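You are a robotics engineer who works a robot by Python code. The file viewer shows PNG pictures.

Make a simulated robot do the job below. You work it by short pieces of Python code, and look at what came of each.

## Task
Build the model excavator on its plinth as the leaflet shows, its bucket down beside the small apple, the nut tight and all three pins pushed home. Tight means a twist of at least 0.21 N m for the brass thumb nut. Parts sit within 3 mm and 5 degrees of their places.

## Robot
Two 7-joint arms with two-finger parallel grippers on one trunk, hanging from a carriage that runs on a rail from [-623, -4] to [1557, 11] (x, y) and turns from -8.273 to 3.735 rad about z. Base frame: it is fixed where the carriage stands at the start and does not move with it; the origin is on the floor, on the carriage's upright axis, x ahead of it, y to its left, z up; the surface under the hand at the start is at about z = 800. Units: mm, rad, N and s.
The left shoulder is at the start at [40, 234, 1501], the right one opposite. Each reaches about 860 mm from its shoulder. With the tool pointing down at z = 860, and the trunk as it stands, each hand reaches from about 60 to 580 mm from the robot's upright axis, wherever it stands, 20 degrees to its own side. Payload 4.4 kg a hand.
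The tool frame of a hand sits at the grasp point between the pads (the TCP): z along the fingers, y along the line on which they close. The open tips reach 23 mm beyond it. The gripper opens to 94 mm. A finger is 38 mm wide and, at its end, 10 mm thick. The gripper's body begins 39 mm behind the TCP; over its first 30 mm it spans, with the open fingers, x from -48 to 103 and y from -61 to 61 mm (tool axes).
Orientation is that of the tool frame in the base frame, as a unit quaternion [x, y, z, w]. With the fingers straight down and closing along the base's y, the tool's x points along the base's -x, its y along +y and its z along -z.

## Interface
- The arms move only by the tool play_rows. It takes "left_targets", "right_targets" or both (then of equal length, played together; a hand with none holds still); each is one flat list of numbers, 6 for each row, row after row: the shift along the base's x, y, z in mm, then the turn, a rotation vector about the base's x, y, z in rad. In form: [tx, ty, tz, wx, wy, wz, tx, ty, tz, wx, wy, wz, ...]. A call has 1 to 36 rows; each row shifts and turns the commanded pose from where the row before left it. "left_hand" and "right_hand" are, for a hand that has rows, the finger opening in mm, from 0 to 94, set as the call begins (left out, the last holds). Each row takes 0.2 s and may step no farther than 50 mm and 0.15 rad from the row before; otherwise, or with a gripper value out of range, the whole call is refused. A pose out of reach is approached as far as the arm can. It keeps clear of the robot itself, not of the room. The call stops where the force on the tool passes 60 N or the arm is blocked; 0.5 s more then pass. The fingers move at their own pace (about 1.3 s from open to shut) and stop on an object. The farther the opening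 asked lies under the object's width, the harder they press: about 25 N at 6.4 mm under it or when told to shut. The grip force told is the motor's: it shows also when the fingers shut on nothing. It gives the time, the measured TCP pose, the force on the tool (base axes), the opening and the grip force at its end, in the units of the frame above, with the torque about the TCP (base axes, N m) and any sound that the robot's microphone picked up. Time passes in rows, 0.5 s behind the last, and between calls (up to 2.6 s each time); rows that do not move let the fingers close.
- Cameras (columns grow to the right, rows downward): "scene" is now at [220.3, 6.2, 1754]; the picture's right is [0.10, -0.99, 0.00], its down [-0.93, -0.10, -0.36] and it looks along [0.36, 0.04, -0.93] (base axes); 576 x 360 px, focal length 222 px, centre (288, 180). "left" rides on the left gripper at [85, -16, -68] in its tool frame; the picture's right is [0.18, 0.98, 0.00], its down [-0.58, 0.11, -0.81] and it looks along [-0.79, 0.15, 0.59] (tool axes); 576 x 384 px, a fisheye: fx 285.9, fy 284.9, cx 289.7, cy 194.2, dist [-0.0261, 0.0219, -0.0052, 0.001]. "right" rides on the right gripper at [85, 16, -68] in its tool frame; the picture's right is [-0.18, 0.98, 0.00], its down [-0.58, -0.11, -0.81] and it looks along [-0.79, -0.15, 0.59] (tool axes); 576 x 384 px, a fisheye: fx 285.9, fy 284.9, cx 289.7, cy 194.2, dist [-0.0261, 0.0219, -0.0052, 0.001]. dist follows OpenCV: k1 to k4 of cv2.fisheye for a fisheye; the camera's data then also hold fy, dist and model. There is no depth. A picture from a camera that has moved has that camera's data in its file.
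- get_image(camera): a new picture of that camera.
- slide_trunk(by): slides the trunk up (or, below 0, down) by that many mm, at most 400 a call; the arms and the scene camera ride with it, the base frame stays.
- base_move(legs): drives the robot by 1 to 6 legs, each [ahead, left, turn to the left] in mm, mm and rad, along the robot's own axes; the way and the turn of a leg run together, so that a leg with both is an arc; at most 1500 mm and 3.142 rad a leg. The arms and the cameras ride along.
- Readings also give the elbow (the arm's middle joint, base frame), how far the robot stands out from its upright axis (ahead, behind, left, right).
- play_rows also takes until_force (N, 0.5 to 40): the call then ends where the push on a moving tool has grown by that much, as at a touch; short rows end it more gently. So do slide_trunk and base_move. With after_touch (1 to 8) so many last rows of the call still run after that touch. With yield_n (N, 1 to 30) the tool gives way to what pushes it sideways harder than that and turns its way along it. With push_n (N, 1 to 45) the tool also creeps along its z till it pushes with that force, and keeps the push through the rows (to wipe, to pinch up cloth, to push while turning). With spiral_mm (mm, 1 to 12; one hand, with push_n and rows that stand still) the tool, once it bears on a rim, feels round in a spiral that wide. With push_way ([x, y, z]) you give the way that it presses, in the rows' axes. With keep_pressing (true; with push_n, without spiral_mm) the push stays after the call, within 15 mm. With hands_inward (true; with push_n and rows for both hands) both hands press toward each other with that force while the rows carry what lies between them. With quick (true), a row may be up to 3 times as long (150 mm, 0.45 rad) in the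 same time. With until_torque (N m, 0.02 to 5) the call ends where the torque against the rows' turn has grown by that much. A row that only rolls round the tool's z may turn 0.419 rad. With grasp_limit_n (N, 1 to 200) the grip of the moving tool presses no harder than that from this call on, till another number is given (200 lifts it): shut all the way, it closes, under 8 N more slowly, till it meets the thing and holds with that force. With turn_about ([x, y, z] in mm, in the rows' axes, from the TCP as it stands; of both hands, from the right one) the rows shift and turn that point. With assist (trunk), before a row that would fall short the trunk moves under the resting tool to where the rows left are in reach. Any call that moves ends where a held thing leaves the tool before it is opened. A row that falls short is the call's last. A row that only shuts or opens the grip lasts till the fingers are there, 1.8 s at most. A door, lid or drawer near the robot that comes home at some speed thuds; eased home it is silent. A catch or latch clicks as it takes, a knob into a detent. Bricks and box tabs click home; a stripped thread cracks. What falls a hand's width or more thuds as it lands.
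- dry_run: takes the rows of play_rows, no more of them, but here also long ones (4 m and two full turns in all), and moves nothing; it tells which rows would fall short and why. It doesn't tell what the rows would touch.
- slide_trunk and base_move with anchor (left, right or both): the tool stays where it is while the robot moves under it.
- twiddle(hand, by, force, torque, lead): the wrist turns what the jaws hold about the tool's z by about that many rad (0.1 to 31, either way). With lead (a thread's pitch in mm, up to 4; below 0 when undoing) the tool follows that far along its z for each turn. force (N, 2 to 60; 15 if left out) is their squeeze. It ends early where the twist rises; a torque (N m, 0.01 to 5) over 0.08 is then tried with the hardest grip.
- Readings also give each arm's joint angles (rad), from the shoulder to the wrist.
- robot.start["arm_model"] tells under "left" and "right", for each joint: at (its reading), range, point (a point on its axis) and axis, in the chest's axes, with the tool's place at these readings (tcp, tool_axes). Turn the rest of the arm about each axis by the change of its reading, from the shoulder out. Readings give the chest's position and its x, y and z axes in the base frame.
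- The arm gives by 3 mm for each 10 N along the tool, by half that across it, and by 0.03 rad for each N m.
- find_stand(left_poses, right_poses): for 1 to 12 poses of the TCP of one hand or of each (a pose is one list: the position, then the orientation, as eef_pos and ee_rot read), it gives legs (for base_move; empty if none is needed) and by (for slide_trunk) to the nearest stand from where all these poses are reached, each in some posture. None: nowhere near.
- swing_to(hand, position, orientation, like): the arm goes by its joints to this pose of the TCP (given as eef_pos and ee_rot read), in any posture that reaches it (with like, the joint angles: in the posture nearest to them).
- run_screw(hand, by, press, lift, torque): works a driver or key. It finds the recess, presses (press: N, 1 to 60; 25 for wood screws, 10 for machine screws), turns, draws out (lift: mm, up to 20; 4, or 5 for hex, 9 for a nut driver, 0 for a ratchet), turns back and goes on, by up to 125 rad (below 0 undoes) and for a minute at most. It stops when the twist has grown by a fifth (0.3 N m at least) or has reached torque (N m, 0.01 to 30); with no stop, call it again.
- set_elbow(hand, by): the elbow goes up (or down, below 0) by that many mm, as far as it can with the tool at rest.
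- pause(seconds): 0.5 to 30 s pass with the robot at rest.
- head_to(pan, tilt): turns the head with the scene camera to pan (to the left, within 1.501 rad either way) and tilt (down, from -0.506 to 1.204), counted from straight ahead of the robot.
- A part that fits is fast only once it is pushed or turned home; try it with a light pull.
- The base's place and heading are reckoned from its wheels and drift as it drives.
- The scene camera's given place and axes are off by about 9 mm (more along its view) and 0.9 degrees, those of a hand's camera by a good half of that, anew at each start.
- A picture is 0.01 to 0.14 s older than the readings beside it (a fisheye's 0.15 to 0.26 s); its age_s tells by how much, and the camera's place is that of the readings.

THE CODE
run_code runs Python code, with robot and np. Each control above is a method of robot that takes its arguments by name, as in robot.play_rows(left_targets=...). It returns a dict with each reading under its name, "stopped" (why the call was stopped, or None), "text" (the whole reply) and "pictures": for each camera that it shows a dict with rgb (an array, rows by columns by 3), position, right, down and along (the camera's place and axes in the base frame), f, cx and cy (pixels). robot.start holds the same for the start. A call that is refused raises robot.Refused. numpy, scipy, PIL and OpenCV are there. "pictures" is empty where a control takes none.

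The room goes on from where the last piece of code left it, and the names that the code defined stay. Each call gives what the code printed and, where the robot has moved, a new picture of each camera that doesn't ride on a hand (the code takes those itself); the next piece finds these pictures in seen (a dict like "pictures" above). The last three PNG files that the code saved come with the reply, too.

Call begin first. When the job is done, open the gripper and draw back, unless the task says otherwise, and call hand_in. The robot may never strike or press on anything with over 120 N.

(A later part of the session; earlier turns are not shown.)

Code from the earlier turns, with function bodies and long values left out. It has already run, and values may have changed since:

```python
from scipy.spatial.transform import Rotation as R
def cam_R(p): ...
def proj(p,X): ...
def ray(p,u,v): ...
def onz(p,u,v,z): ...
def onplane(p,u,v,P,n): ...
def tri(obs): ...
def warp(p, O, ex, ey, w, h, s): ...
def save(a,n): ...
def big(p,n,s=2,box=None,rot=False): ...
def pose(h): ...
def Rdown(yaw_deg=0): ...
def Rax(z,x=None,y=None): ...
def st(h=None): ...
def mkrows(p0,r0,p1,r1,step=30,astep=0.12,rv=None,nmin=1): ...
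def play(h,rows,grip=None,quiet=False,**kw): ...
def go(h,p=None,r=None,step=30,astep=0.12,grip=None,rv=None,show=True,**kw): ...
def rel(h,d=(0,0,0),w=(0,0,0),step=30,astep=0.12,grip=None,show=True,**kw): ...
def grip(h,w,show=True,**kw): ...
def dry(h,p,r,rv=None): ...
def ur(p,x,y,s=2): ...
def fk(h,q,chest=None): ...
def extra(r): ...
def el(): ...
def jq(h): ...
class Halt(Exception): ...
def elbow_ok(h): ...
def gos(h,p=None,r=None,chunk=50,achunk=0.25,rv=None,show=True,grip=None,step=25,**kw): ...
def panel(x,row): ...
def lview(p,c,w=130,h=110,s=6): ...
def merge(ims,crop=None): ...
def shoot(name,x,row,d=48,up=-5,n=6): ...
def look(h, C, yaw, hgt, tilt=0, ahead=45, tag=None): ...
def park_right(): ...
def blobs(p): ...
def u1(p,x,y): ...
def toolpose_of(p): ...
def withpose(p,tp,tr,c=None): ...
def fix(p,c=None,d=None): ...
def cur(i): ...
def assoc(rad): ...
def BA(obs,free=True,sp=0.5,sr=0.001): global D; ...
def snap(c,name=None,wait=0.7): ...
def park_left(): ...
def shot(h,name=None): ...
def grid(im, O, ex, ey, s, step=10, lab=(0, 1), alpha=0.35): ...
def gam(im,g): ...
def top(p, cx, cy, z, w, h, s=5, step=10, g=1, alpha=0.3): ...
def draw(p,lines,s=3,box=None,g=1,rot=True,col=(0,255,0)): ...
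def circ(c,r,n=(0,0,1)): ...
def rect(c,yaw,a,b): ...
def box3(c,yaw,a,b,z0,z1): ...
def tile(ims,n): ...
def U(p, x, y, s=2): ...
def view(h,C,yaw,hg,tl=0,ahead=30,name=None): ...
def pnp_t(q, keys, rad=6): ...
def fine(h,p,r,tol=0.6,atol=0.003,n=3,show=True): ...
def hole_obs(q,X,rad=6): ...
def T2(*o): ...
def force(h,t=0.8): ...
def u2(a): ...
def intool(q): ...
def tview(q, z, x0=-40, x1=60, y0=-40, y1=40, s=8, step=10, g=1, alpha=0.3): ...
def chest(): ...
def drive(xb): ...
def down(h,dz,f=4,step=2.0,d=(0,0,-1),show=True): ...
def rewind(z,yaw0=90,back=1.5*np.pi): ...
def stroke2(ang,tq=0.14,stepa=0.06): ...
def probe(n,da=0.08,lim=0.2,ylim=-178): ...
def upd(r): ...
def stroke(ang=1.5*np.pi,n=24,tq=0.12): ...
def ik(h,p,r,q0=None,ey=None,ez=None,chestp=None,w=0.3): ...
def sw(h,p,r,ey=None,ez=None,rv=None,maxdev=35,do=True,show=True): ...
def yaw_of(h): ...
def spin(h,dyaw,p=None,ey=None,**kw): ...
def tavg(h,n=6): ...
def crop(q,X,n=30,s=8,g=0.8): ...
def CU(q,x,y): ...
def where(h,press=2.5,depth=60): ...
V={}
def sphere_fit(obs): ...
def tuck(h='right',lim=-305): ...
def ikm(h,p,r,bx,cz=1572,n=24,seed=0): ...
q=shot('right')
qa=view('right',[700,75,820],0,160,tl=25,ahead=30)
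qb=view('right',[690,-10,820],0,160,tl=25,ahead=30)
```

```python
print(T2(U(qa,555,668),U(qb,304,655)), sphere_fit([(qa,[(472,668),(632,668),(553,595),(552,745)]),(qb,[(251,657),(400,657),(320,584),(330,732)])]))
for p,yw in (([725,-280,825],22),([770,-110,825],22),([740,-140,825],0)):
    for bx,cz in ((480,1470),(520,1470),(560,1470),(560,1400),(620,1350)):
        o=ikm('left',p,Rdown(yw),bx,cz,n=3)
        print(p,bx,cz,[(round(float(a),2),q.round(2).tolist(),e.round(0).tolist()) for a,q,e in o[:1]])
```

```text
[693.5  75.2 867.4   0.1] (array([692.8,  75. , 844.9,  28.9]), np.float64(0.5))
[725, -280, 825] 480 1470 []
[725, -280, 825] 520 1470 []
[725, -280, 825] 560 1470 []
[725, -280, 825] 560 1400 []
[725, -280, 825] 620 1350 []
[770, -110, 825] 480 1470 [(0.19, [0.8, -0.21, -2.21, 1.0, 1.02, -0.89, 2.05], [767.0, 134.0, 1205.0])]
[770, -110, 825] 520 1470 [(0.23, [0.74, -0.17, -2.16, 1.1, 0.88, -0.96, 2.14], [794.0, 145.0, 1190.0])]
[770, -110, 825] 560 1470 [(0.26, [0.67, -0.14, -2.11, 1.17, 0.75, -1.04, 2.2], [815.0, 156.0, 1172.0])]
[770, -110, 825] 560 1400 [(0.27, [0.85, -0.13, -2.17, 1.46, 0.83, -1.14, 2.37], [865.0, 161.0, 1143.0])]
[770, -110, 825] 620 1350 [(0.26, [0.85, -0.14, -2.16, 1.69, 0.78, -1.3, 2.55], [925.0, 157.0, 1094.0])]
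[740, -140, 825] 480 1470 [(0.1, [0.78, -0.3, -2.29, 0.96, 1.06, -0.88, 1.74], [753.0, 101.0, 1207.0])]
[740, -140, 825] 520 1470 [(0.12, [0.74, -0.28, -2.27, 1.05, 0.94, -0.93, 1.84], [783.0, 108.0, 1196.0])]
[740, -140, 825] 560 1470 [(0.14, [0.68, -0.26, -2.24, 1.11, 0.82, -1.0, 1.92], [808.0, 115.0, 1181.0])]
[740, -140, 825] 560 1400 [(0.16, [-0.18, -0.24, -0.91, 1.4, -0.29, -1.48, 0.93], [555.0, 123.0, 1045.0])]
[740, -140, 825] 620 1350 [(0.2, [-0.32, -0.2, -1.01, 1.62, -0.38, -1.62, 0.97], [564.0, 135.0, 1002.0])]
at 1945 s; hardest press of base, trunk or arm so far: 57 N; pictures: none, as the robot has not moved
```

```python
print('gear',onz(*U(qb,450,262),800).round(0),'holder',onz(*U(qb,643,262),800).round(0),onz(*U(qb,703,261),800).round(0))
gos('right',[740,-120,1000],Rdown(0),grip=62,show=False)
gos('right',[727.4,-280,970],Rdown(0),show=False); el()
spin('right',22.2,ey=-250)
gos('right',[727.4,-280,875],Rdown(22.2),show=False)
q=fine('right',[727.4,-280,870],Rdown(22.2),n=2); el(); jq('right'); V['b6']=q
big(q,'a',2,rot=True)
save(tview(q,q['tp'][2]-825,-110,50,-50,50,s=7,step=10,g=0.8),'b')
```

```text
gear [914.  17. 800.] holder [ 903. -100.  800.] [ 901. -140.  800.]
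   elbows L [459.3, 435.7, 1253.3] R [411.4, -224.1, 1206.3] chest [441.1, 3.2, 1573.8] base [439.7, 3.9, -0.001]
  sw q [-0.27  0.04  0.08  1.7   0.07 -1.43 -0.47] elbow [ 411. -250. 1205.] err 0.0 0.0 dev 1.0 sink 0.0 min ey -250.0
R p [ 729.2 -278.3  968. ] x [-0.924 -0.382 -0.006] z [ 0.006  0.001 -1.   ] F [-0.1, 0.5, 0.2] T [-0.02, 0.0, 0.01] w 61.9 g 0.1
   elbows L [459.3, 435.7, 1253.3] R [409.5, -246.6, 1204.3] chest [440.6, 4.0, 1573.0] base [439.7, 3.9, -0.001]
  fine 2 off [ 0.9  1.1 -0.3] [-2.  -1.  -1.2] F [0.4, 0.2, 0.2]
   elbows L [459.3, 435.7, 1253.3] R [449.4, -250.4, 1199.4] chest [440.6, 3.9, 1573.0] base [439.7, 3.9, -0.001]
   q right [-0.166, 0.04, 0.08, 1.29, 0.056, -1.127, -0.489]
at 1962 s; hardest press of base, trunk or arm so far: 57 N; pictures: scene, a.png, b.png
```

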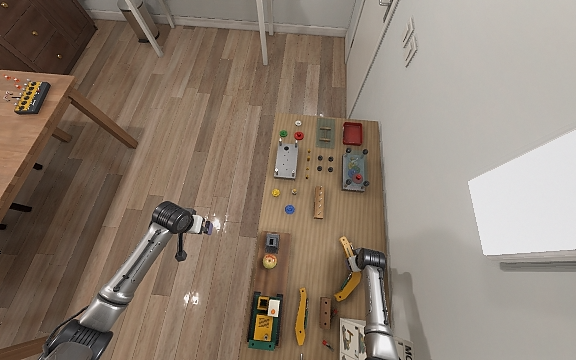

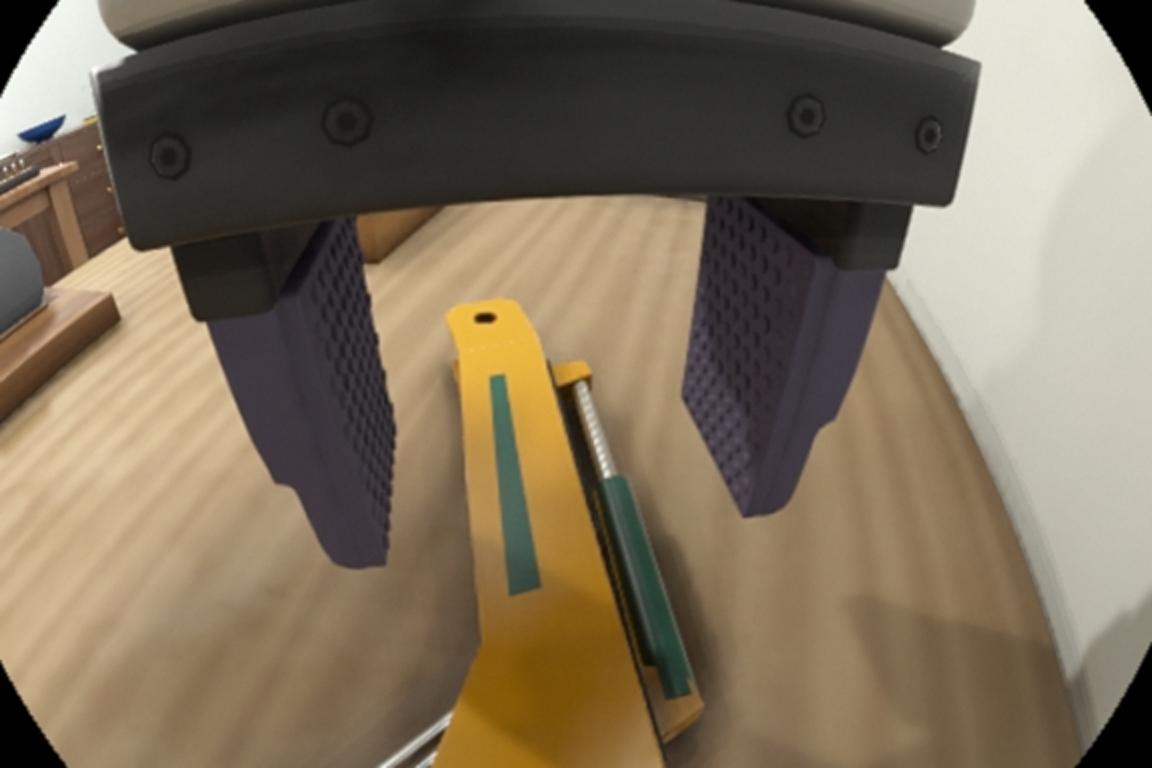

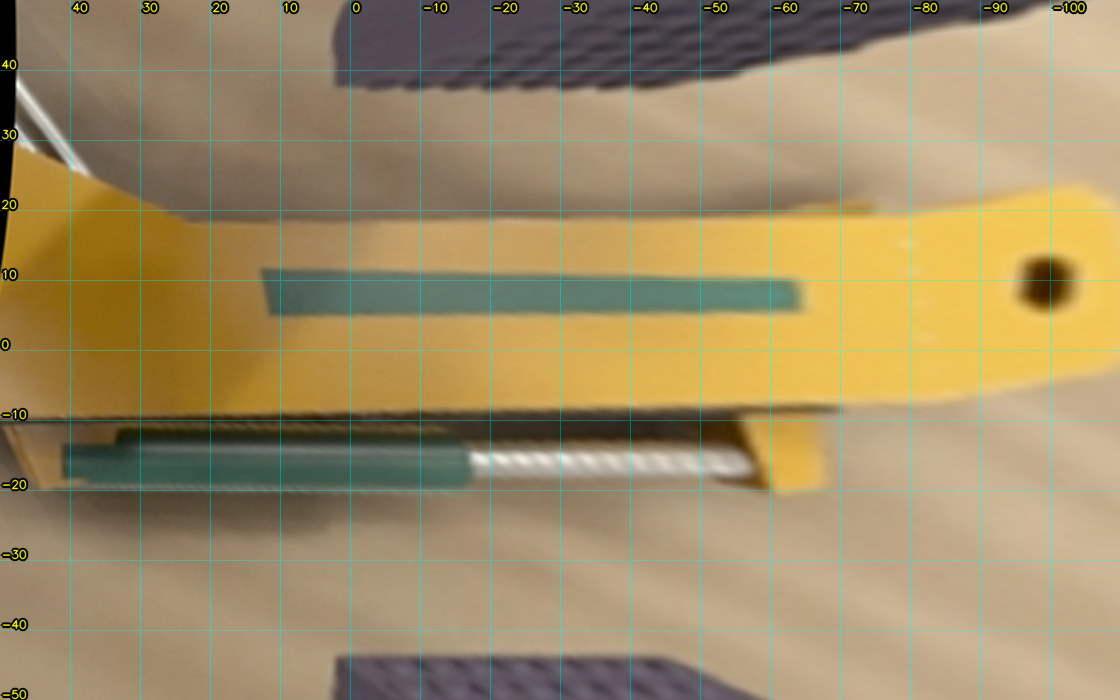

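```python
Pb=q['tp']+q['tr'].apply([0,-2.5,0]); Pb[2]=845
go('right',Pb,Rdown(22.5),step=8,show=False,until_force=5)
q=fine('right',Pb,Rdown(22.5),n=2)
down('right',q['tp'][2]-826,f=3)
grip('right',0,grasp_limit_n=200); print(force('right'))
qb0=shot('right'); print(qb0['tp'])
rel('right',[0,0,10],step=3); print(tavg('right',4))
q=shot('right')
save(tile([big(qb0,None,1.5,rot=True),big(q,None,1.5,rot=True)],1),'a')
```

```text
fine 2 off [ 0.6 -0.6 -0. ] [-1.9 -2.6  2. ] F [0.4, -0.3, -0.5]
  down free [728.9, -281.9, 826.5] F [-0.1 -0.3  0.4] T [ 0.    0.01 -0.02] w 61.9  
R p [ 728.9 -281.9  826.5] x [-0.922 -0.386 -0.004] z [ 0.004 -0.001 -1.   ] F [-0.4, -0.2, 0.2] T [-0.02, -0.01, -0.02] w 41.6 g 24.7
(array([-0.9,  1.2,  1.6]), array([ 0.04,  0.23, -0.06]))
[ 728.795 -281.494  826.102]
R p [ 727.6 -281.5  834.9] x [-0.923 -0.384 -0.004] z [ 0.004 -0.001 -1.   ] F [0.5, -0.5, -0.4] T [0.01, -0.02, 0.01] w 41.6 g 24.8
(array([-0.05 ,  0.05 , -0.975]), array([-0.022, -0.062,  0.002]), array([0.018, 0.015, 0.016]))
at 1977 s; hardest press of base, trunk or arm so far: 57 N; pictures: scene, a.png
```

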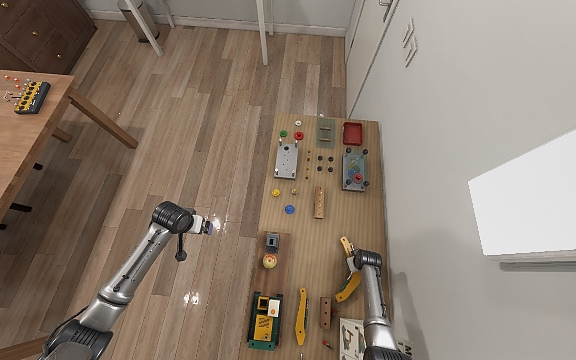

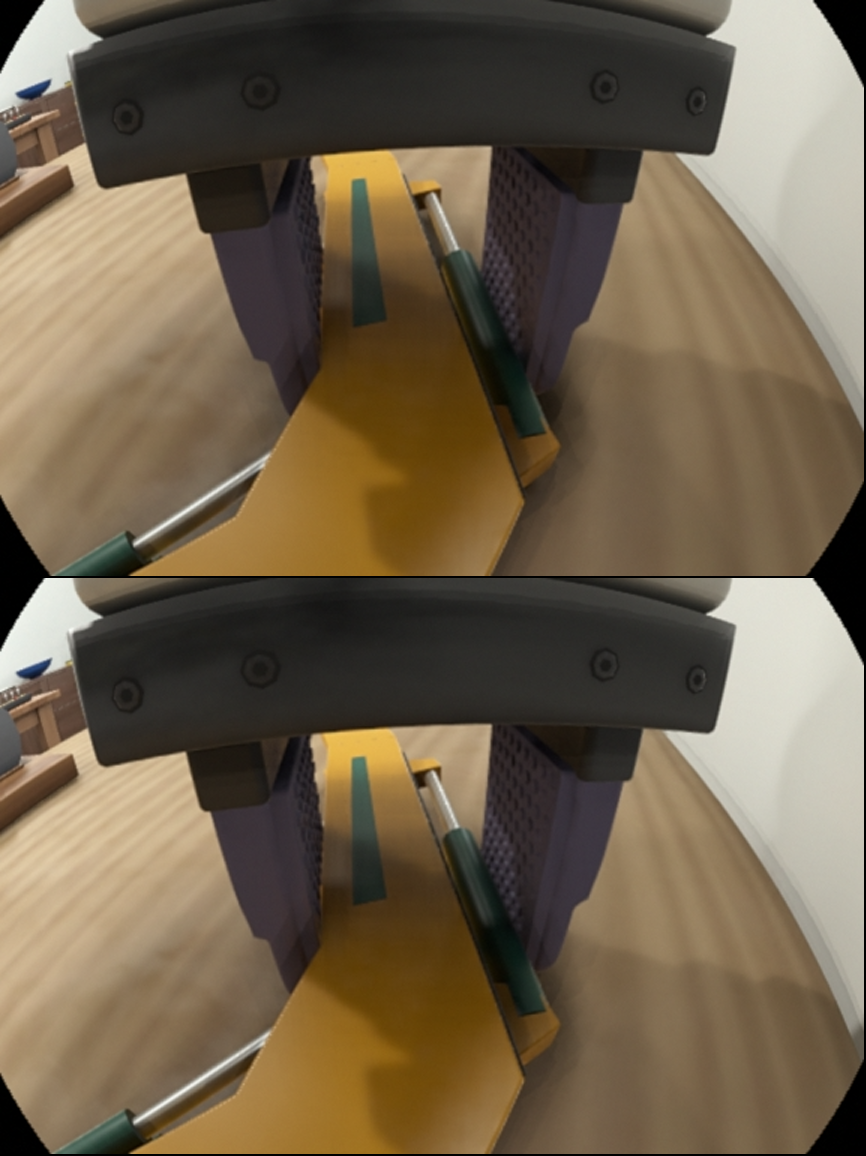

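```python
Rb=qb0['tr']
go('right',[728,-281.5,885],Rb,step=10,show=False)
gos('right',[772,-108,885],Rb,show=False,step=15); el()
go('right',[772,-108,836],Rb,step=8,show=False,until_force=4)
q=fine('right',[772,-108,833],Rb,n=2); el(); jq('right')
down('right',10,f=2,step=1)
p=snap('scene'); big(p,'a',4,(220,200,380,340))
```

```text
elbows L [459.3, 435.7, 1253.3] R [487.7, -161.8, 1202.6] chest [440.5, 3.9, 1573.0] base [439.7, 3.9, -0.001]
  fine 2 off [-0.1 -1.   0.6] [ 1.5 -6.1  0.6] F [0.9, -0.9, -1.0]
   elbows L [459.3, 435.7, 1253.3] R [526.4, -166.6, 1206.2] chest [440.6, 3.9, 1573.0] base [439.7, 3.9, -0.001]
   q right [0.042, -0.164, -0.101, 0.901, -0.195, -0.962, -0.18]
  down STOP [769.6, -106.6, 826.8] F [-0.6  0.4  0.3] T [0.03 0.   0.02] w 41.6
at 1992 s; hardest press of base, trunk or arm so far: 57 N; pictures: scene, a.png
```

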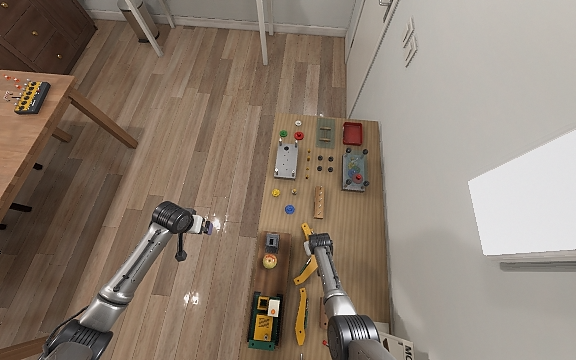

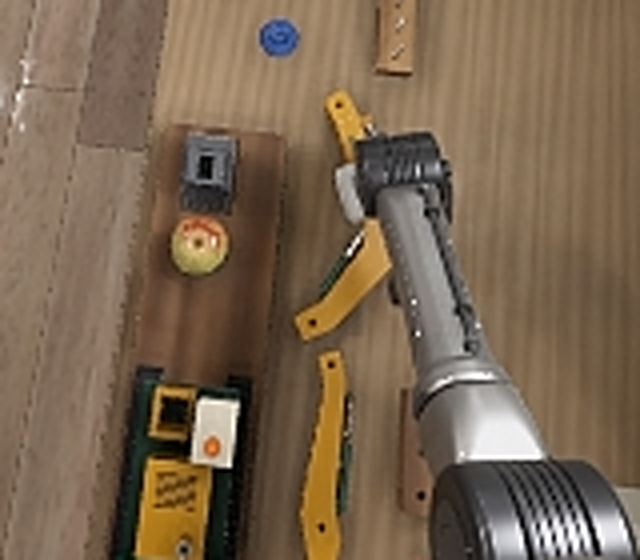

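```python
grip('right',62)
rel('right',[0,0,70],step=12,show=False)
gos('right',[760,-110,980],Rdown(10),show=False,grip=94)
V['c1']=view('right',[830,-70,825],0,100,tl=0,ahead=60); el()
V['c2']=view('right',[740,-100,825],0,130,tl=25,ahead=20); el()
V['c3']=view('right',[635,-60,825],0,110,tl=25,ahead=10); el()
V['c4']=view('right',[630,-60,825],0,110,tl=0,ahead=55); el()
big(V['c1'],'a',2,rot=True); big(V['c3'],'b',2,rot=True); big(V['c4'],'c',2,rot=True)
```

```text
R p [ 769.7 -106.5  826.8] x [-0.922 -0.386 -0.005] z [ 0.006 -0.001 -1.   ] F [0.5, 0.0, 0.6] T [-0.02, 0.02, -0.02] w 61.4 g 0.1
   elbows L [459.7, 433.5, 1252.1] R [477.2, -156.1, 1204.8] chest [440.6, 3.9, 1573.1] base [439.7, 3.9, -0.001]
   elbows L [459.7, 433.5, 1252.1] R [544.2, -163.5, 1208.1] chest [440.6, 3.9, 1573.1] base [439.7, 3.9, -0.001]
   elbows L [459.7, 433.5, 1252.1] R [458.1, -158.3, 1204.8] chest [440.6, 3.9, 1572.8] base [439.7, 3.9, -0.001]
   elbows L [459.7, 433.5, 1252.1] R [311.0, -188.2, 1240.2] chest [440.6, 3.9, 1572.8] base [439.7, 3.9, -0.001]
at 2008 s; hardest press of base, trunk or arm so far: 57 N; pictures: scene, a.png, b.png, c.png
```

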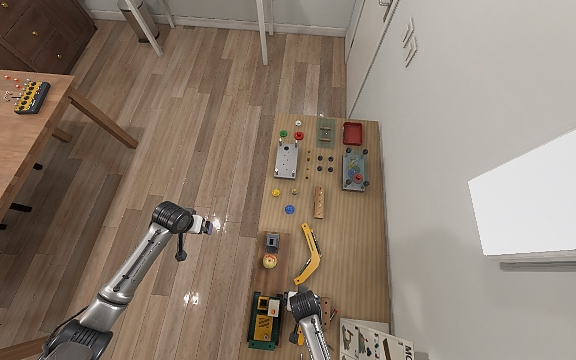

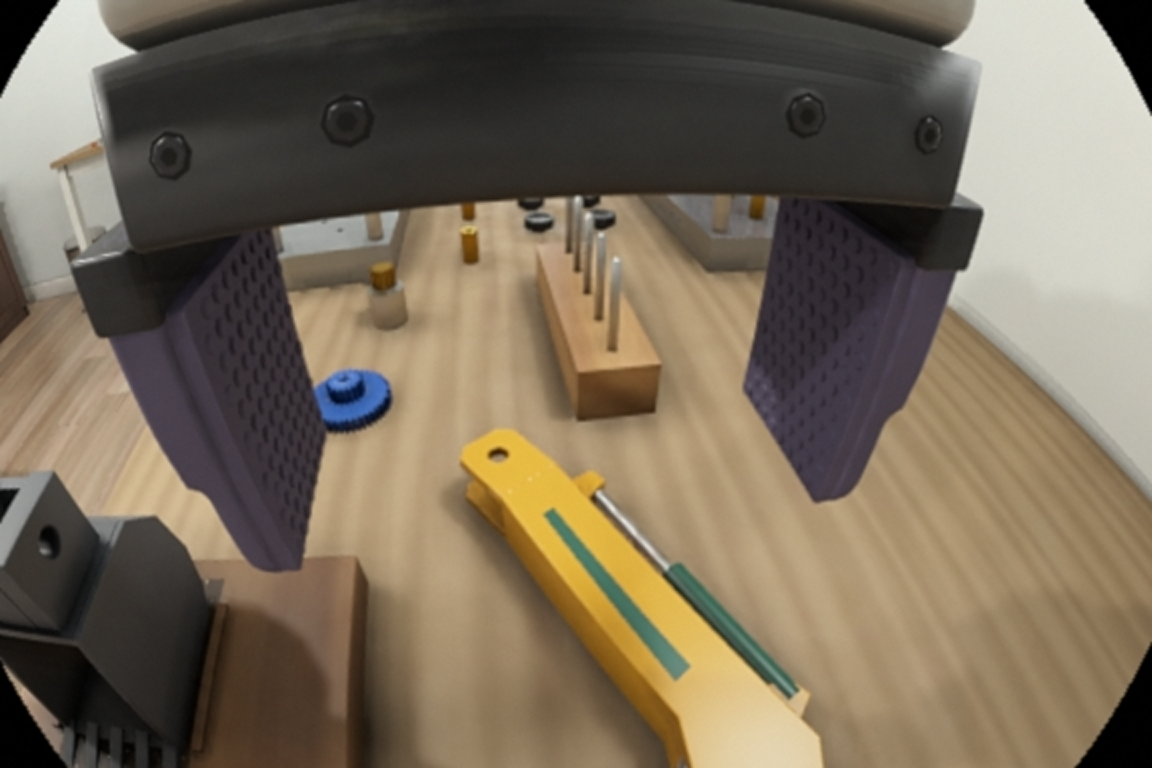

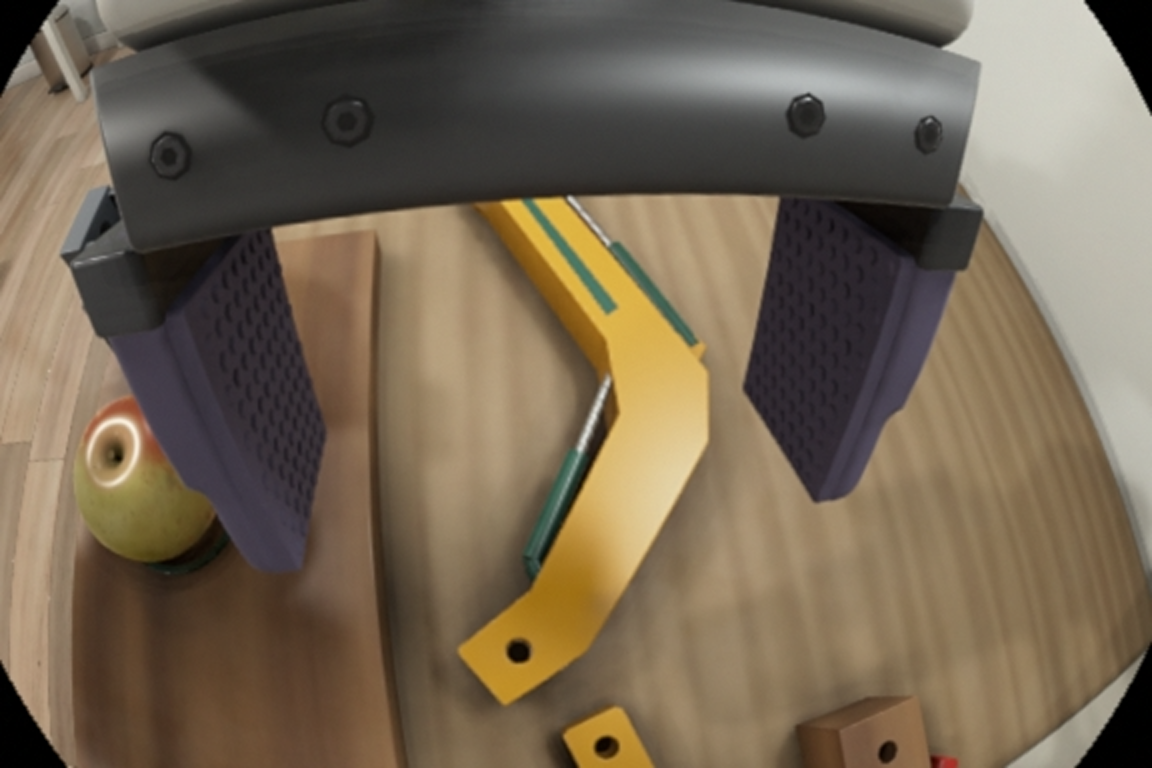

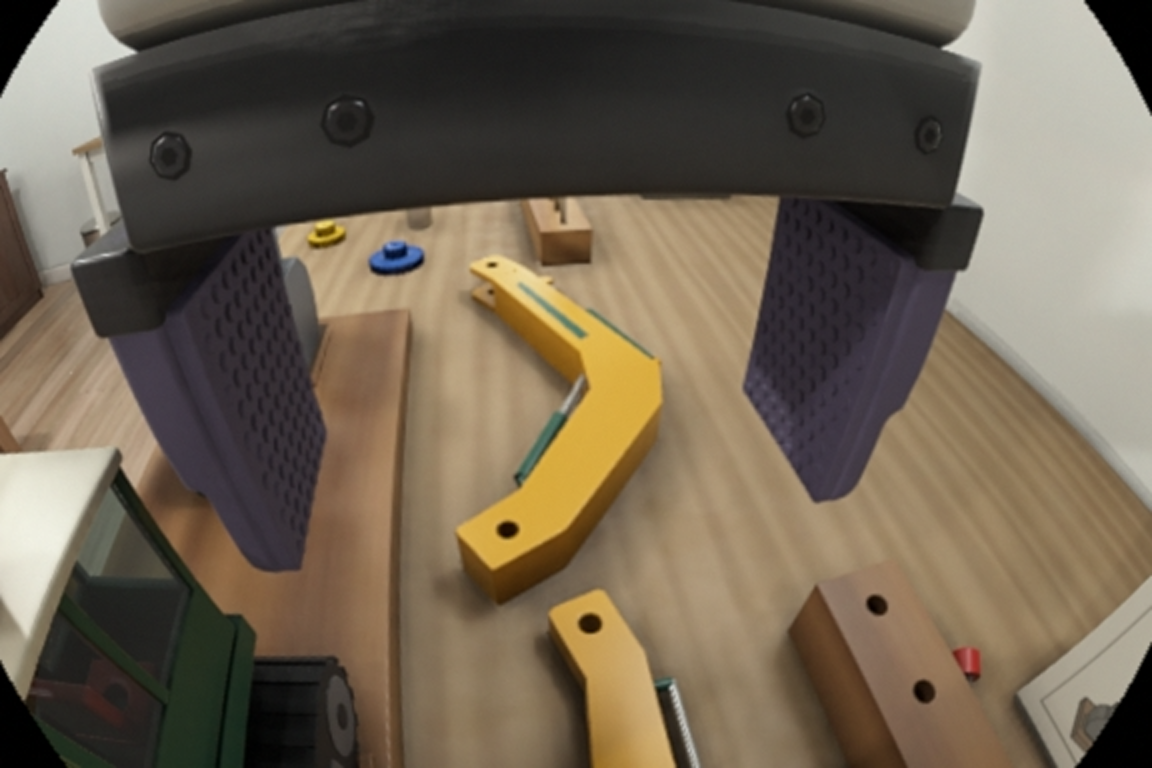

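```python
gos('right',[620,-90,1010],Rdown(0),show=False)
print('foot hole',T2(U(V['c3'],518,651),U(V['c4'],507,529)))
print('corner a',T2(U(V['c3'],458,651),U(V['c4'],457,530)),'b',T2(U(V['c3'],504,706),U(V['c4'],493,568)),'b bottom',onz(*U(V['c4'],499,603),800).round(1))
print('fork hole',T2(U(V['c1'],497,454),U(V['c4'],492,264)), onz(*U(V['c1'],497,454),825).round(1))
print('stripe',T2(U(V['c1'],681,673),U(V['c3'],611,310),U(V['c4'],583,335)))
save(tile([top(V['c3'],635,-52,824,60,60,s=12,step=5),top(V['c4'],635,-52,824,60,60,s=12,step=5)],2),'a')
save(top(V['c2'],790,-95,824.5,180,110,s=7,step=10),'b')
```

```text
foot hole [631.5  -49.5  824.4    0.15]
corner a [633.6  -30.9  824.4    0.09] b [614.1 -42.7 825.3   0. ] b bottom [614.9 -42.7 800. ]
fork hole [860.3  -59.5  823.3    0.01] [858.5 -59.4 825. ]
stripe [ 755.5 -102.4  825.4    0.4]
at 2010 s; hardest press of base, trunk or arm so far: 57 N; pictures: scene, a.png, b.png
```

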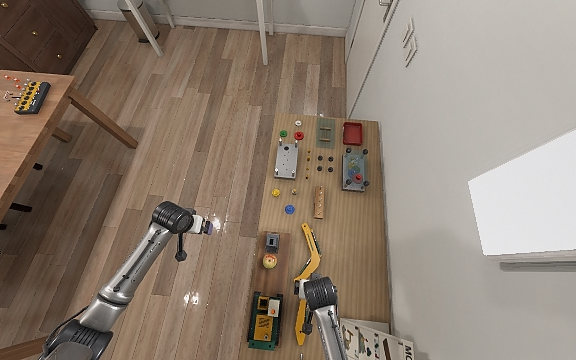

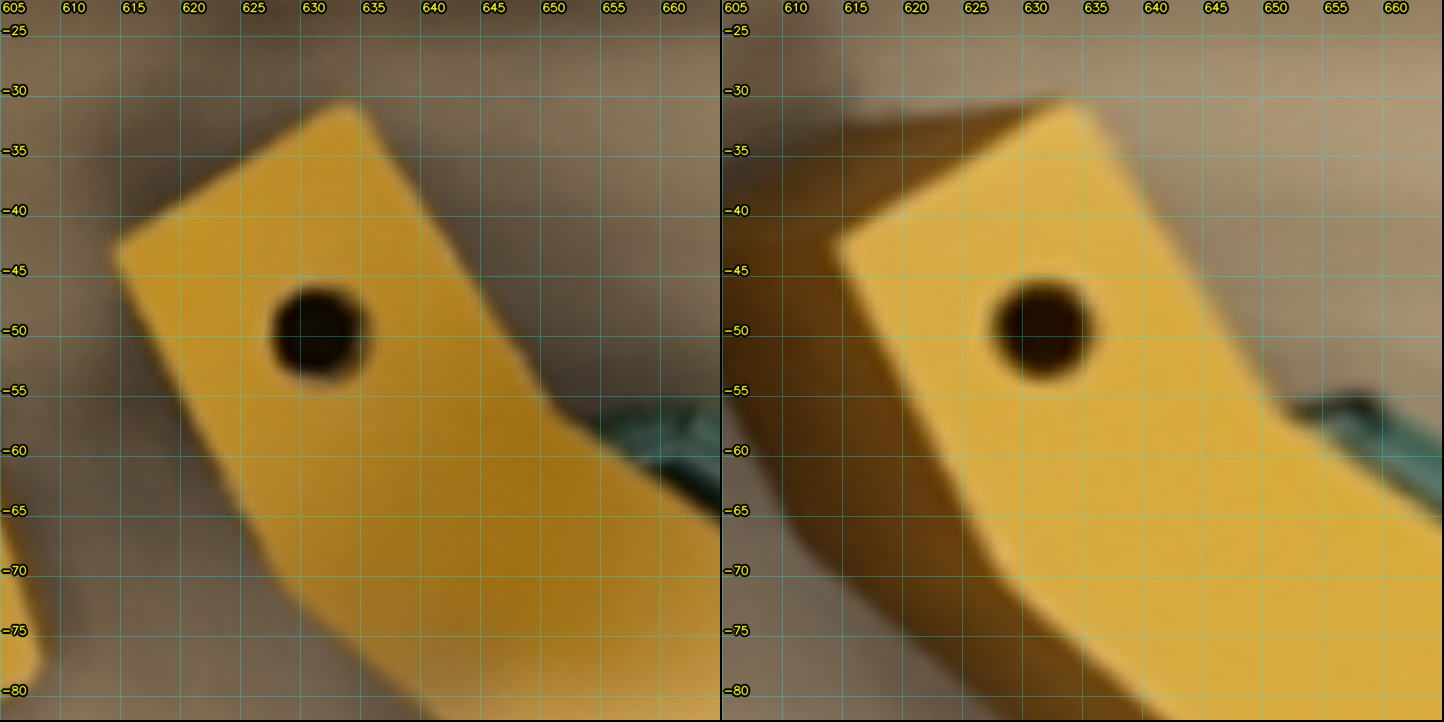

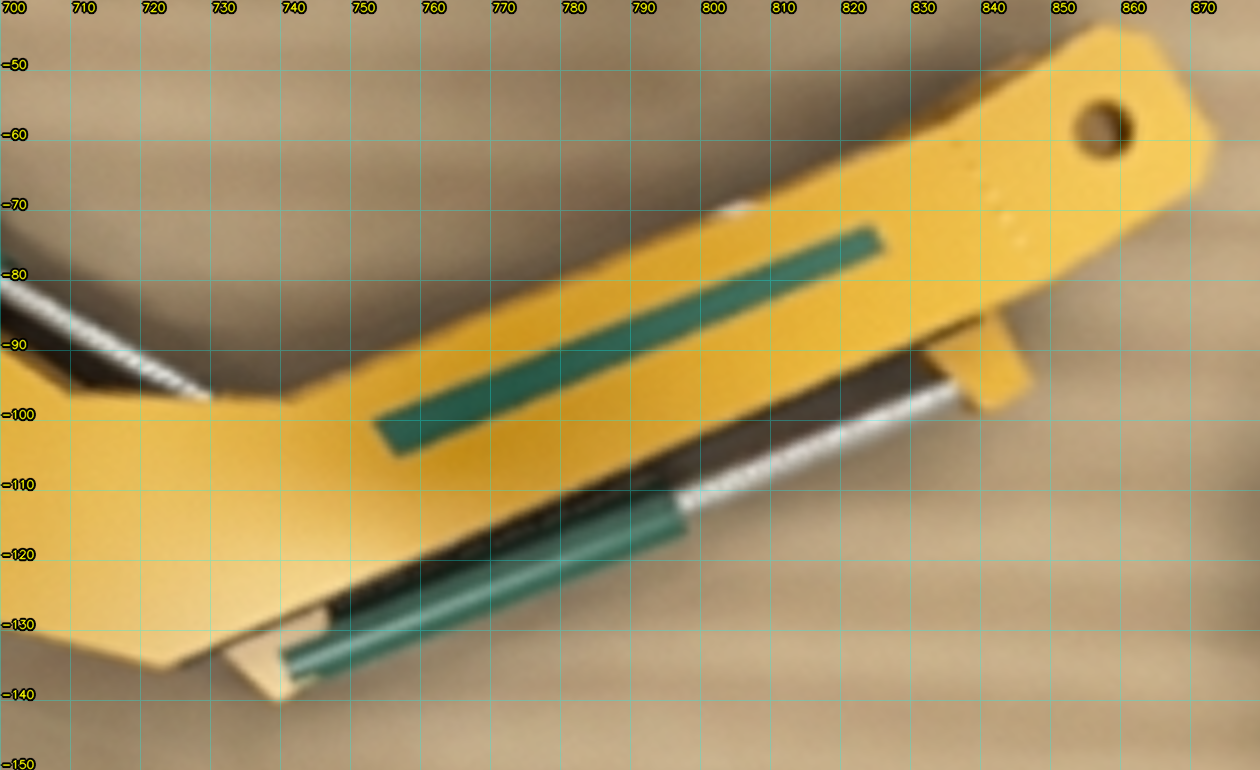

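```python
c=chest()
Rp=R.from_euler('y',-30,degrees=True)*Rdown(0)
gos('right',[c[0]+300,-180,1090],Rp,show=False)
gos('right',[c[0]+380,-280,1170],Rp); jq('right')
gos('left',[720,260,1150],Rdown(0)); jq('left')
r=upd(robot.slide_trunk(by=-100)); print(r['stopped'],extra(r)); st(); el()
Rx=R.from_euler('x',-90,degrees=True)
sw('left',[660,200,1030],Rx*Rdown(0),do=False,maxdev=200)
```

```text
R p [ 821.1 -278.7 1170.1] x [-0.864  0.    -0.504] z [ 0.504  0.    -0.864] F [-0.6, -0.4, -0.2] T [-0.02, -0.05, -0.01] w 93.7 g 0.0
   elbows L [461.0, 431.5, 1252.3] R [430.2, -259.7, 1202.3] chest [440.6, 3.4, 1572.6] base [439.7, 3.9, -0.001]
   q right [-0.209, 0.068, 0.105, 2.206, 0.122, -1.475, -0.047]
L p [ 722.3  258.6 1150.6] x [-1.    -0.002  0.006] z [-0.006 -0.004 -1.   ] F [0.1, -0.1, 0.3] T [-0.03, 0.0, -0.03] w 94.0 g 0.0
   elbows L [444.6, 416.4, 1247.3] R [430.2, -259.7, 1202.3] chest [440.7, 3.4, 1572.6] base [439.7, 3.9, -0.001]
   q left [-0.209, 0.522, -0.279, 2.265, 0.45, -1.862, 0.56]
None 
L p [ 722.4  259.7 1050.1] x [-1.    -0.002  0.006] z [-0.006 -0.004 -1.   ] F [-0.2, 0.4, -0.5] T [-0.03, -0.01, -0.02] w 94.0 g 0.0
R p [ 822.3 -278.8 1068.7] x [-0.864  0.001 -0.504] z [ 0.504 -0.002 -0.864] F [-0.7, -0.8, 0.6] T [0.01, -0.01, -0.03] w 93.7 g 0.2
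   elbows L [442.2, 415.7, 1148.9] R [431.7, -259.7, 1103.1] chest [441.3, 2.9, 1474.7] base [439.7, 3.9, -0.001]
  sw q [-0.45  0.19  0.17  1.76  1.8  -1.69 -0.22] elbow [ 352.  315. 1131.] err 0.0 0.0 dev 40.0 sink 16.0 min ey 315.0
at 2023 s; hardest press of base, trunk or arm so far: 57 N; pictures: scene
```

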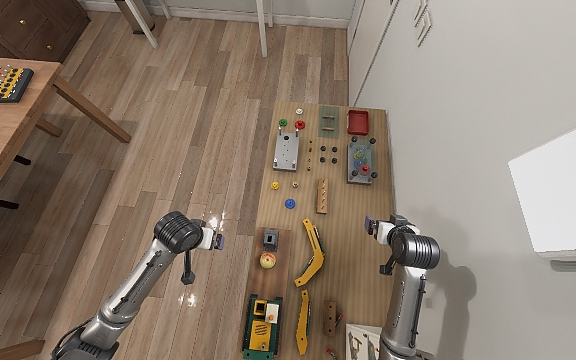

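```python
sw('left',[660,200,1030],Rx*Rdown(0),maxdev=60)
gos('left',[640,200,960],Rx*Rdown(0),show=False)
gos('left',[570,180,915],Rx*Rdown(0)); jq('left')
V['r1']=shot('left')
gos('left',[600,175,950],Rx*Rdown(0),show=False)
V['r2']=shot('left')
big(V['r1'],'a',2,rot=True); big(V['r2'],'b',2,rot=True)
```

```text
sw q [-0.45  0.19  0.17  1.76  1.8  -1.69 -0.22] elbow [ 352.  315. 1131.] err 0.0 0.0 dev 40.0 sink 16.0 min ey 315.0
L p [ 660.6  200.  1029.8] x [-1.    -0.001  0.001] z [ 0.001 -1.    -0.   ] F [0.0, -0.3, 0.0] T [-0.02, 0.01, -0.02] w 94.0 g 0.0
   elbows L [351.0, 318.8, 1129.6] R [431.9, -260.5, 1100.8] chest [440.6, 2.3, 1473.5] base [439.7, 3.9, -0.001]
L p [570.4 179.  914.2] x [-1.     0.007  0.001] z [-0.007 -1.     0.003] F [-0.1, -0.3, -0.2] T [-0.01, -0.01, -0.01] w 94.0 g 0.1
   elbows L [334.8, 302.4, 1133.0] R [431.9, -260.5, 1100.8] chest [440.6, 2.4, 1473.5] base [439.7, 3.9, -0.001]
   q left [-0.497, 0.155, 0.096, 1.403, 1.709, -1.693, -0.651]
at 2031 s; hardest press of base, trunk or arm so far: 57 N; pictures: scene, a.png, b.png
```

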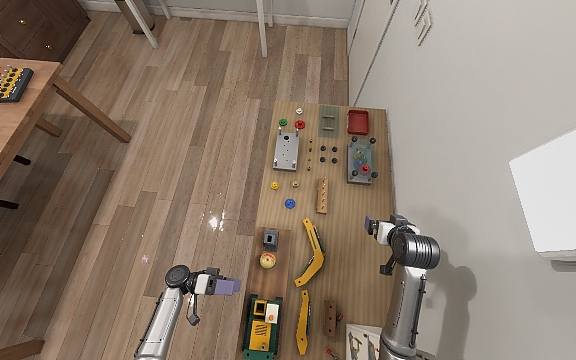

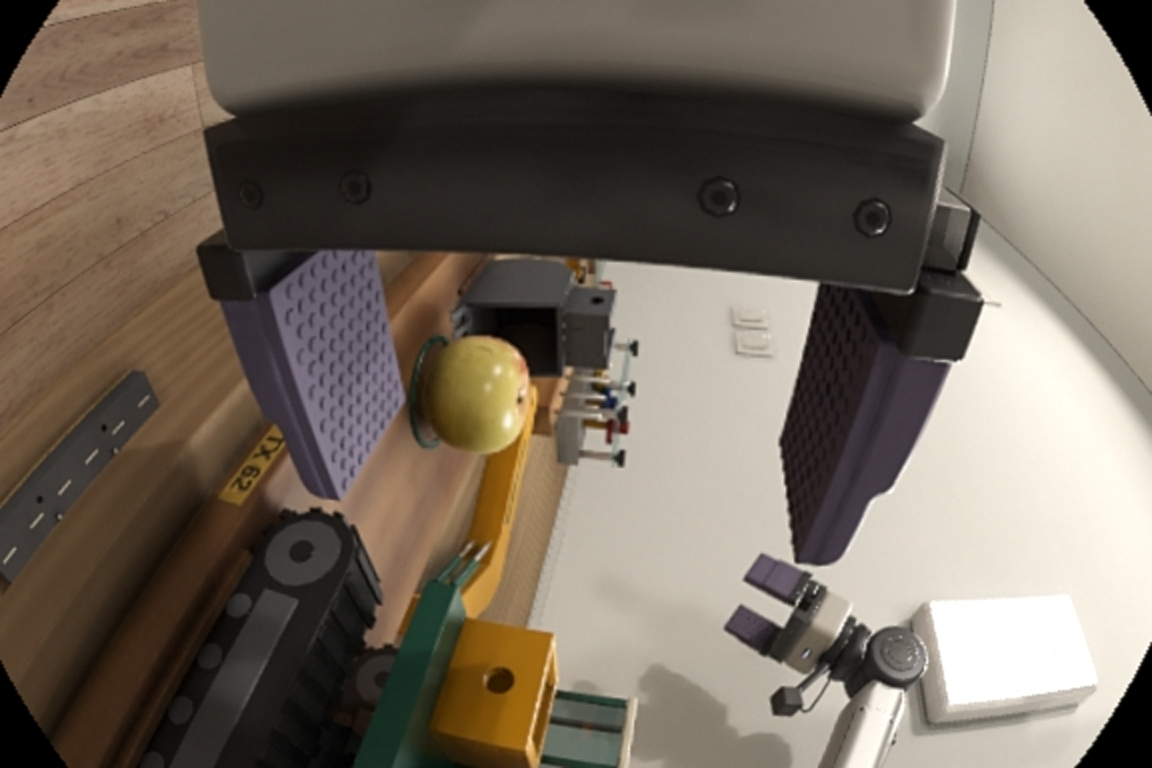

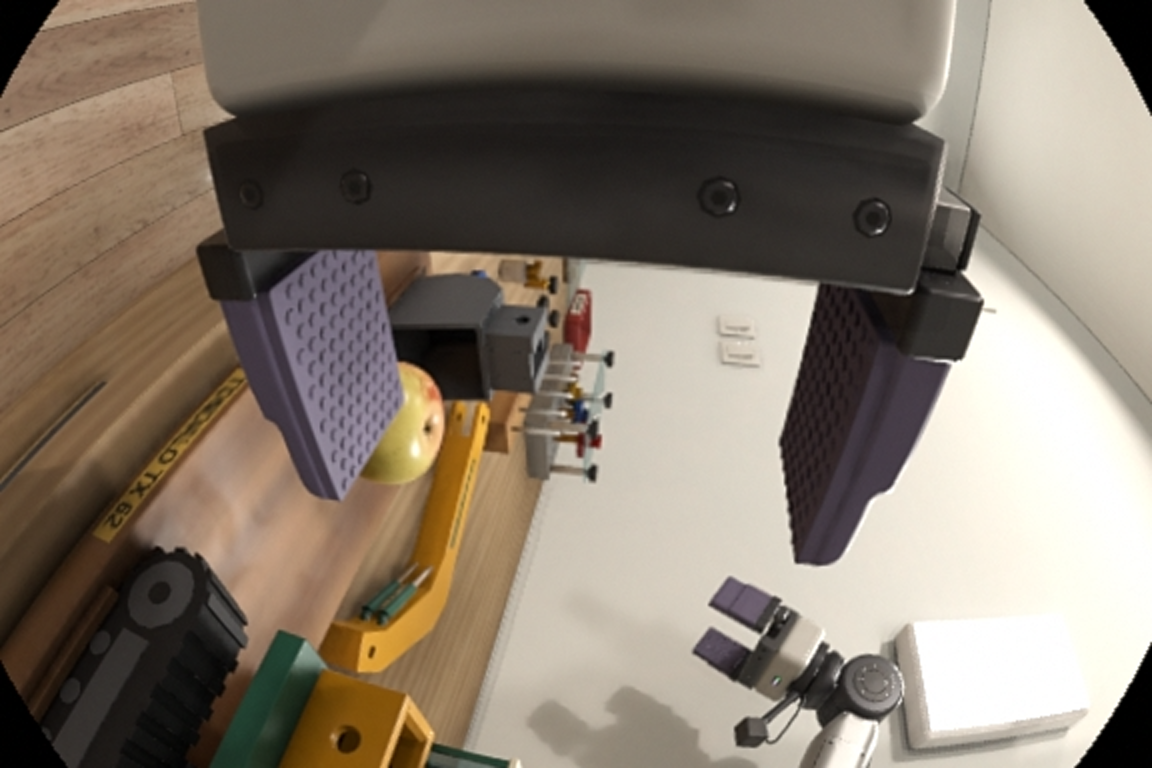

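```python
def side(q,cx,y,cz,w,h,s=8,step=5,g=1,alpha=0.3):
    im=warp(q,[cx-w/2,y,cz+h/2],[1,0,0],[0,0,-1],w,h,s)
    return grid(gam(im,g),(cx-w/2,cz+h/2),1,-1,s,step,alpha=alpha) if step else gam(im,g)
def front(q,x,cy,cz,w,h,s=8,step=5,g=1,alpha=0.3):
    im=warp(q,[x,cy+w/2,cz+h/2],[0,-1,0],[0,0,-1],w,h,s)
    return grid(gam(im,g),(cy+w/2,cz+h/2),-1,-1,s,step,alpha=alpha) if step else gam(im,g)
gos('left',[560,175,990],Rx*Rdown(0),show=False)
R45=R.from_euler('x',-45,degrees=True)*Rdown(0)
gos('left',[545,135,985],R45,show=False)
V['r3']=shot('left')
print('hole',T2(U(V['r1'],498,681),U(V['r2'],346,739)))
big(V['r3'],'a',2,rot=True)
save(tile([side(V['r1'],544,92.8,897,50,50,s=12),side(V['r2'],544,92.8,897,50,50,s=12),side(V['r3'],544,92.8,897,50,50,s=12),top(V['r3'],544,75,911.5,50,50,s=12,step=5)],2),'b')
```

```text
hole [545.6   92.6  897.4    0.13]
at 2036 s; hardest press of base, trunk or arm so far: 57 N; pictures: scene, a.png, b.png
```

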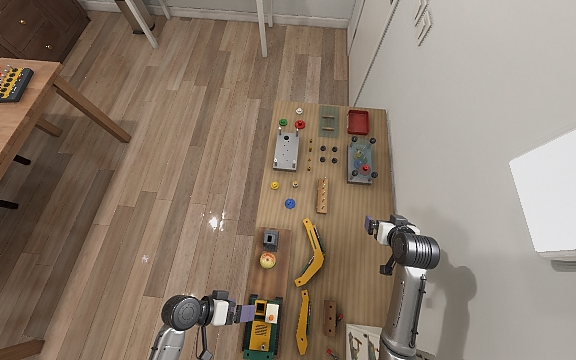

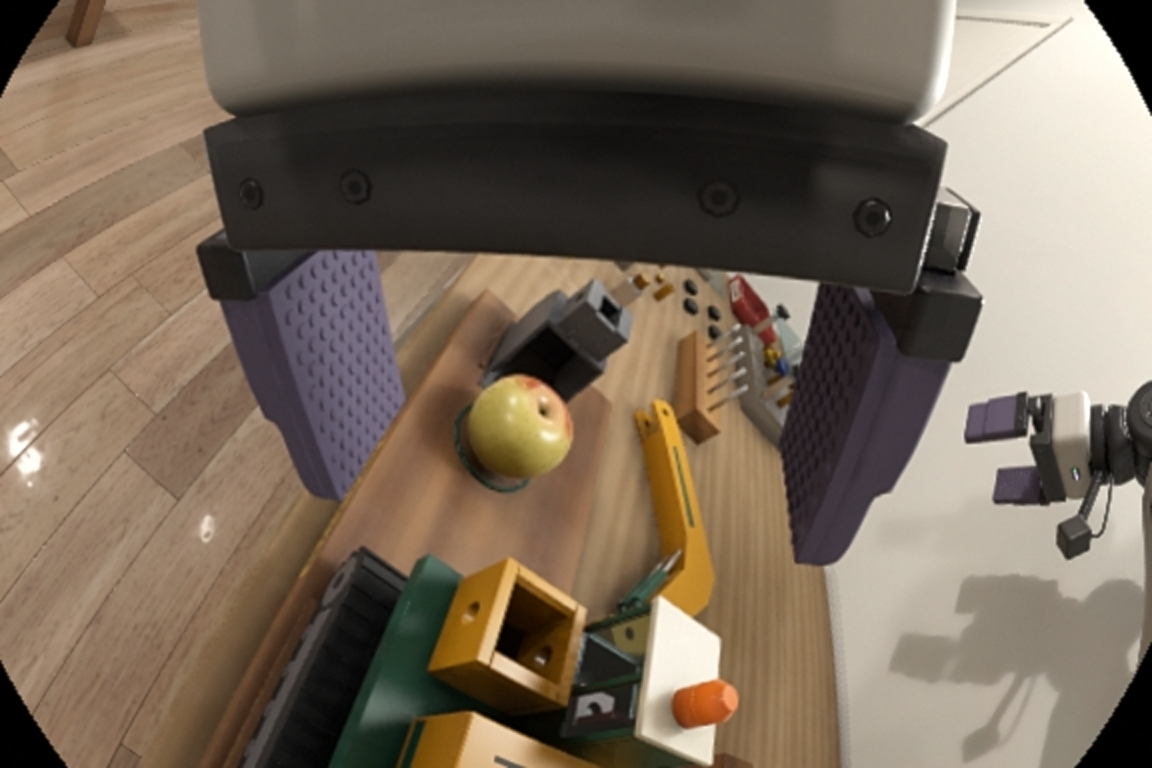

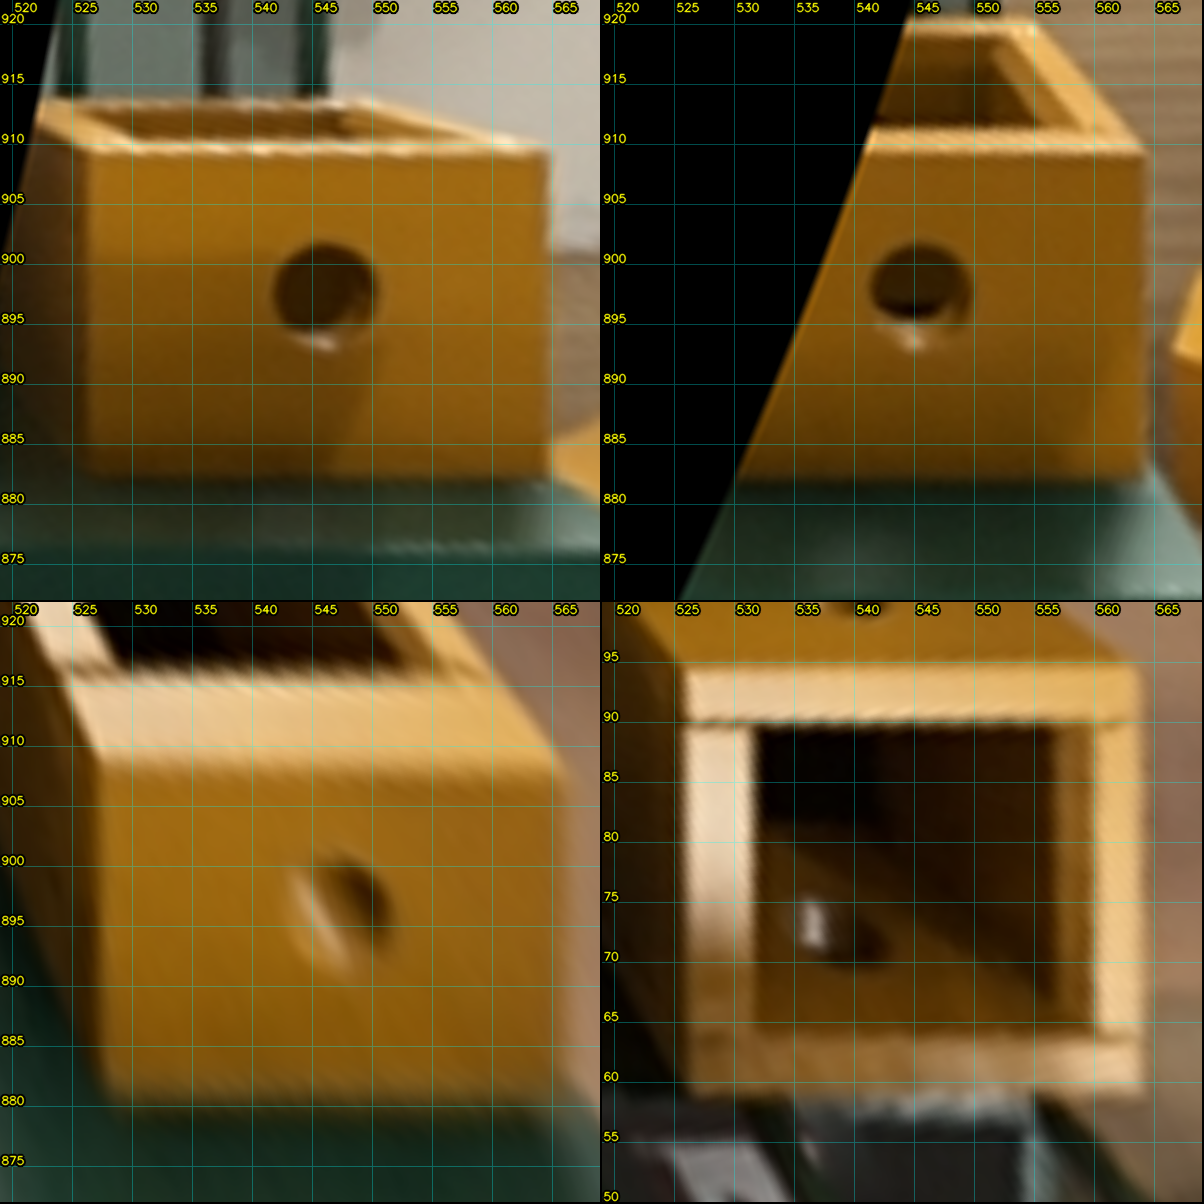

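```python
gos('left',[560,130,1020],R45,show=False)
T,Rt=look('left',[545,75,909.5],0,100,25,0)
gos('left',[590,100,1040],Rdown(0),show=False)
gos('left',T,Rt); V['r4']=shot('left'); jq('left')
big(V['r4'],'a',2,rot=True)
save(tile([top(V['r3'],545,75,909.5,50,50,s=12,step=5,g=0.8),top(V['r4'],545,75,909.5,50,50,s=12,step=5,g=0.7)],2),'b')
```

```text
> None | left hand out of reach, approached as far as the arm can: row 1 (row 1: the arm would meet the robot's body; short by 6.0 mm and 0.052 rad)
L p [ 588.5   84.3 1015.2] x [-0.965  0.004  0.264] z [-0.264 -0.001 -0.965] F [0.2, -0.5, 0.1] T [0.01, 0.0, 0.03] w 94.0 g 0.1
   elbows L [314.4, 172.7, 1140.5] R [433.1, -256.6, 1101.2] chest [440.6, 2.3, 1473.5] base [439.7, 3.9, -0.001]
   q left [-0.538, -0.143, -0.412, 2.222, -0.26, -2.007, 0.258]
Traceback (most recent call last):
  File "code174", line 4, in <module>
    gos('left',T,Rt); V['r4']=shot('left'); jq('left')
    ~~~^^^^^^^^^^^^^
Halt: short
at 2043 s; hardest press of base, trunk or arm so far: 57 N; pictures: scene
```

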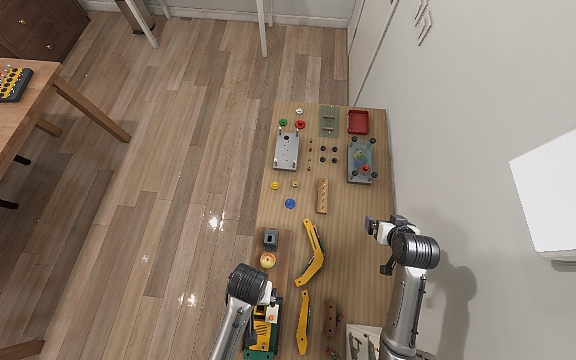

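```python
V['r4']=shot('left')
gos('left',[700,120,1030],Rdown(0)); jq('left')
big(V['r4'],'a',2,rot=True)
save(tile([top(V['r3'],545,75,909.5,50,50,s=12,step=5,g=0.8),top(V['r4'],545,75,909.5,50,50,s=12,step=5,g=0.7)],2),'b')
```

```text
L p [ 700.1  119.7 1031.7] x [-1.    -0.006 -0.002] z [ 0.002  0.004 -1.   ] F [0.3, 0.1, 0.6] T [0.04, -0.02, 0.0] w 94.0 g 0.1
   elbows L [391.1, 187.4, 1111.1] R [433.1, -256.6, 1101.2] chest [440.5, 2.4, 1473.5] base [439.7, 3.9, -0.001]
   q left [-0.326, -0.108, -0.311, 2.208, -0.215, -1.916, 0.201]
at 2046 s; hardest press of base, trunk or arm so far: 57 N; pictures: scene, a.png, b.png
```

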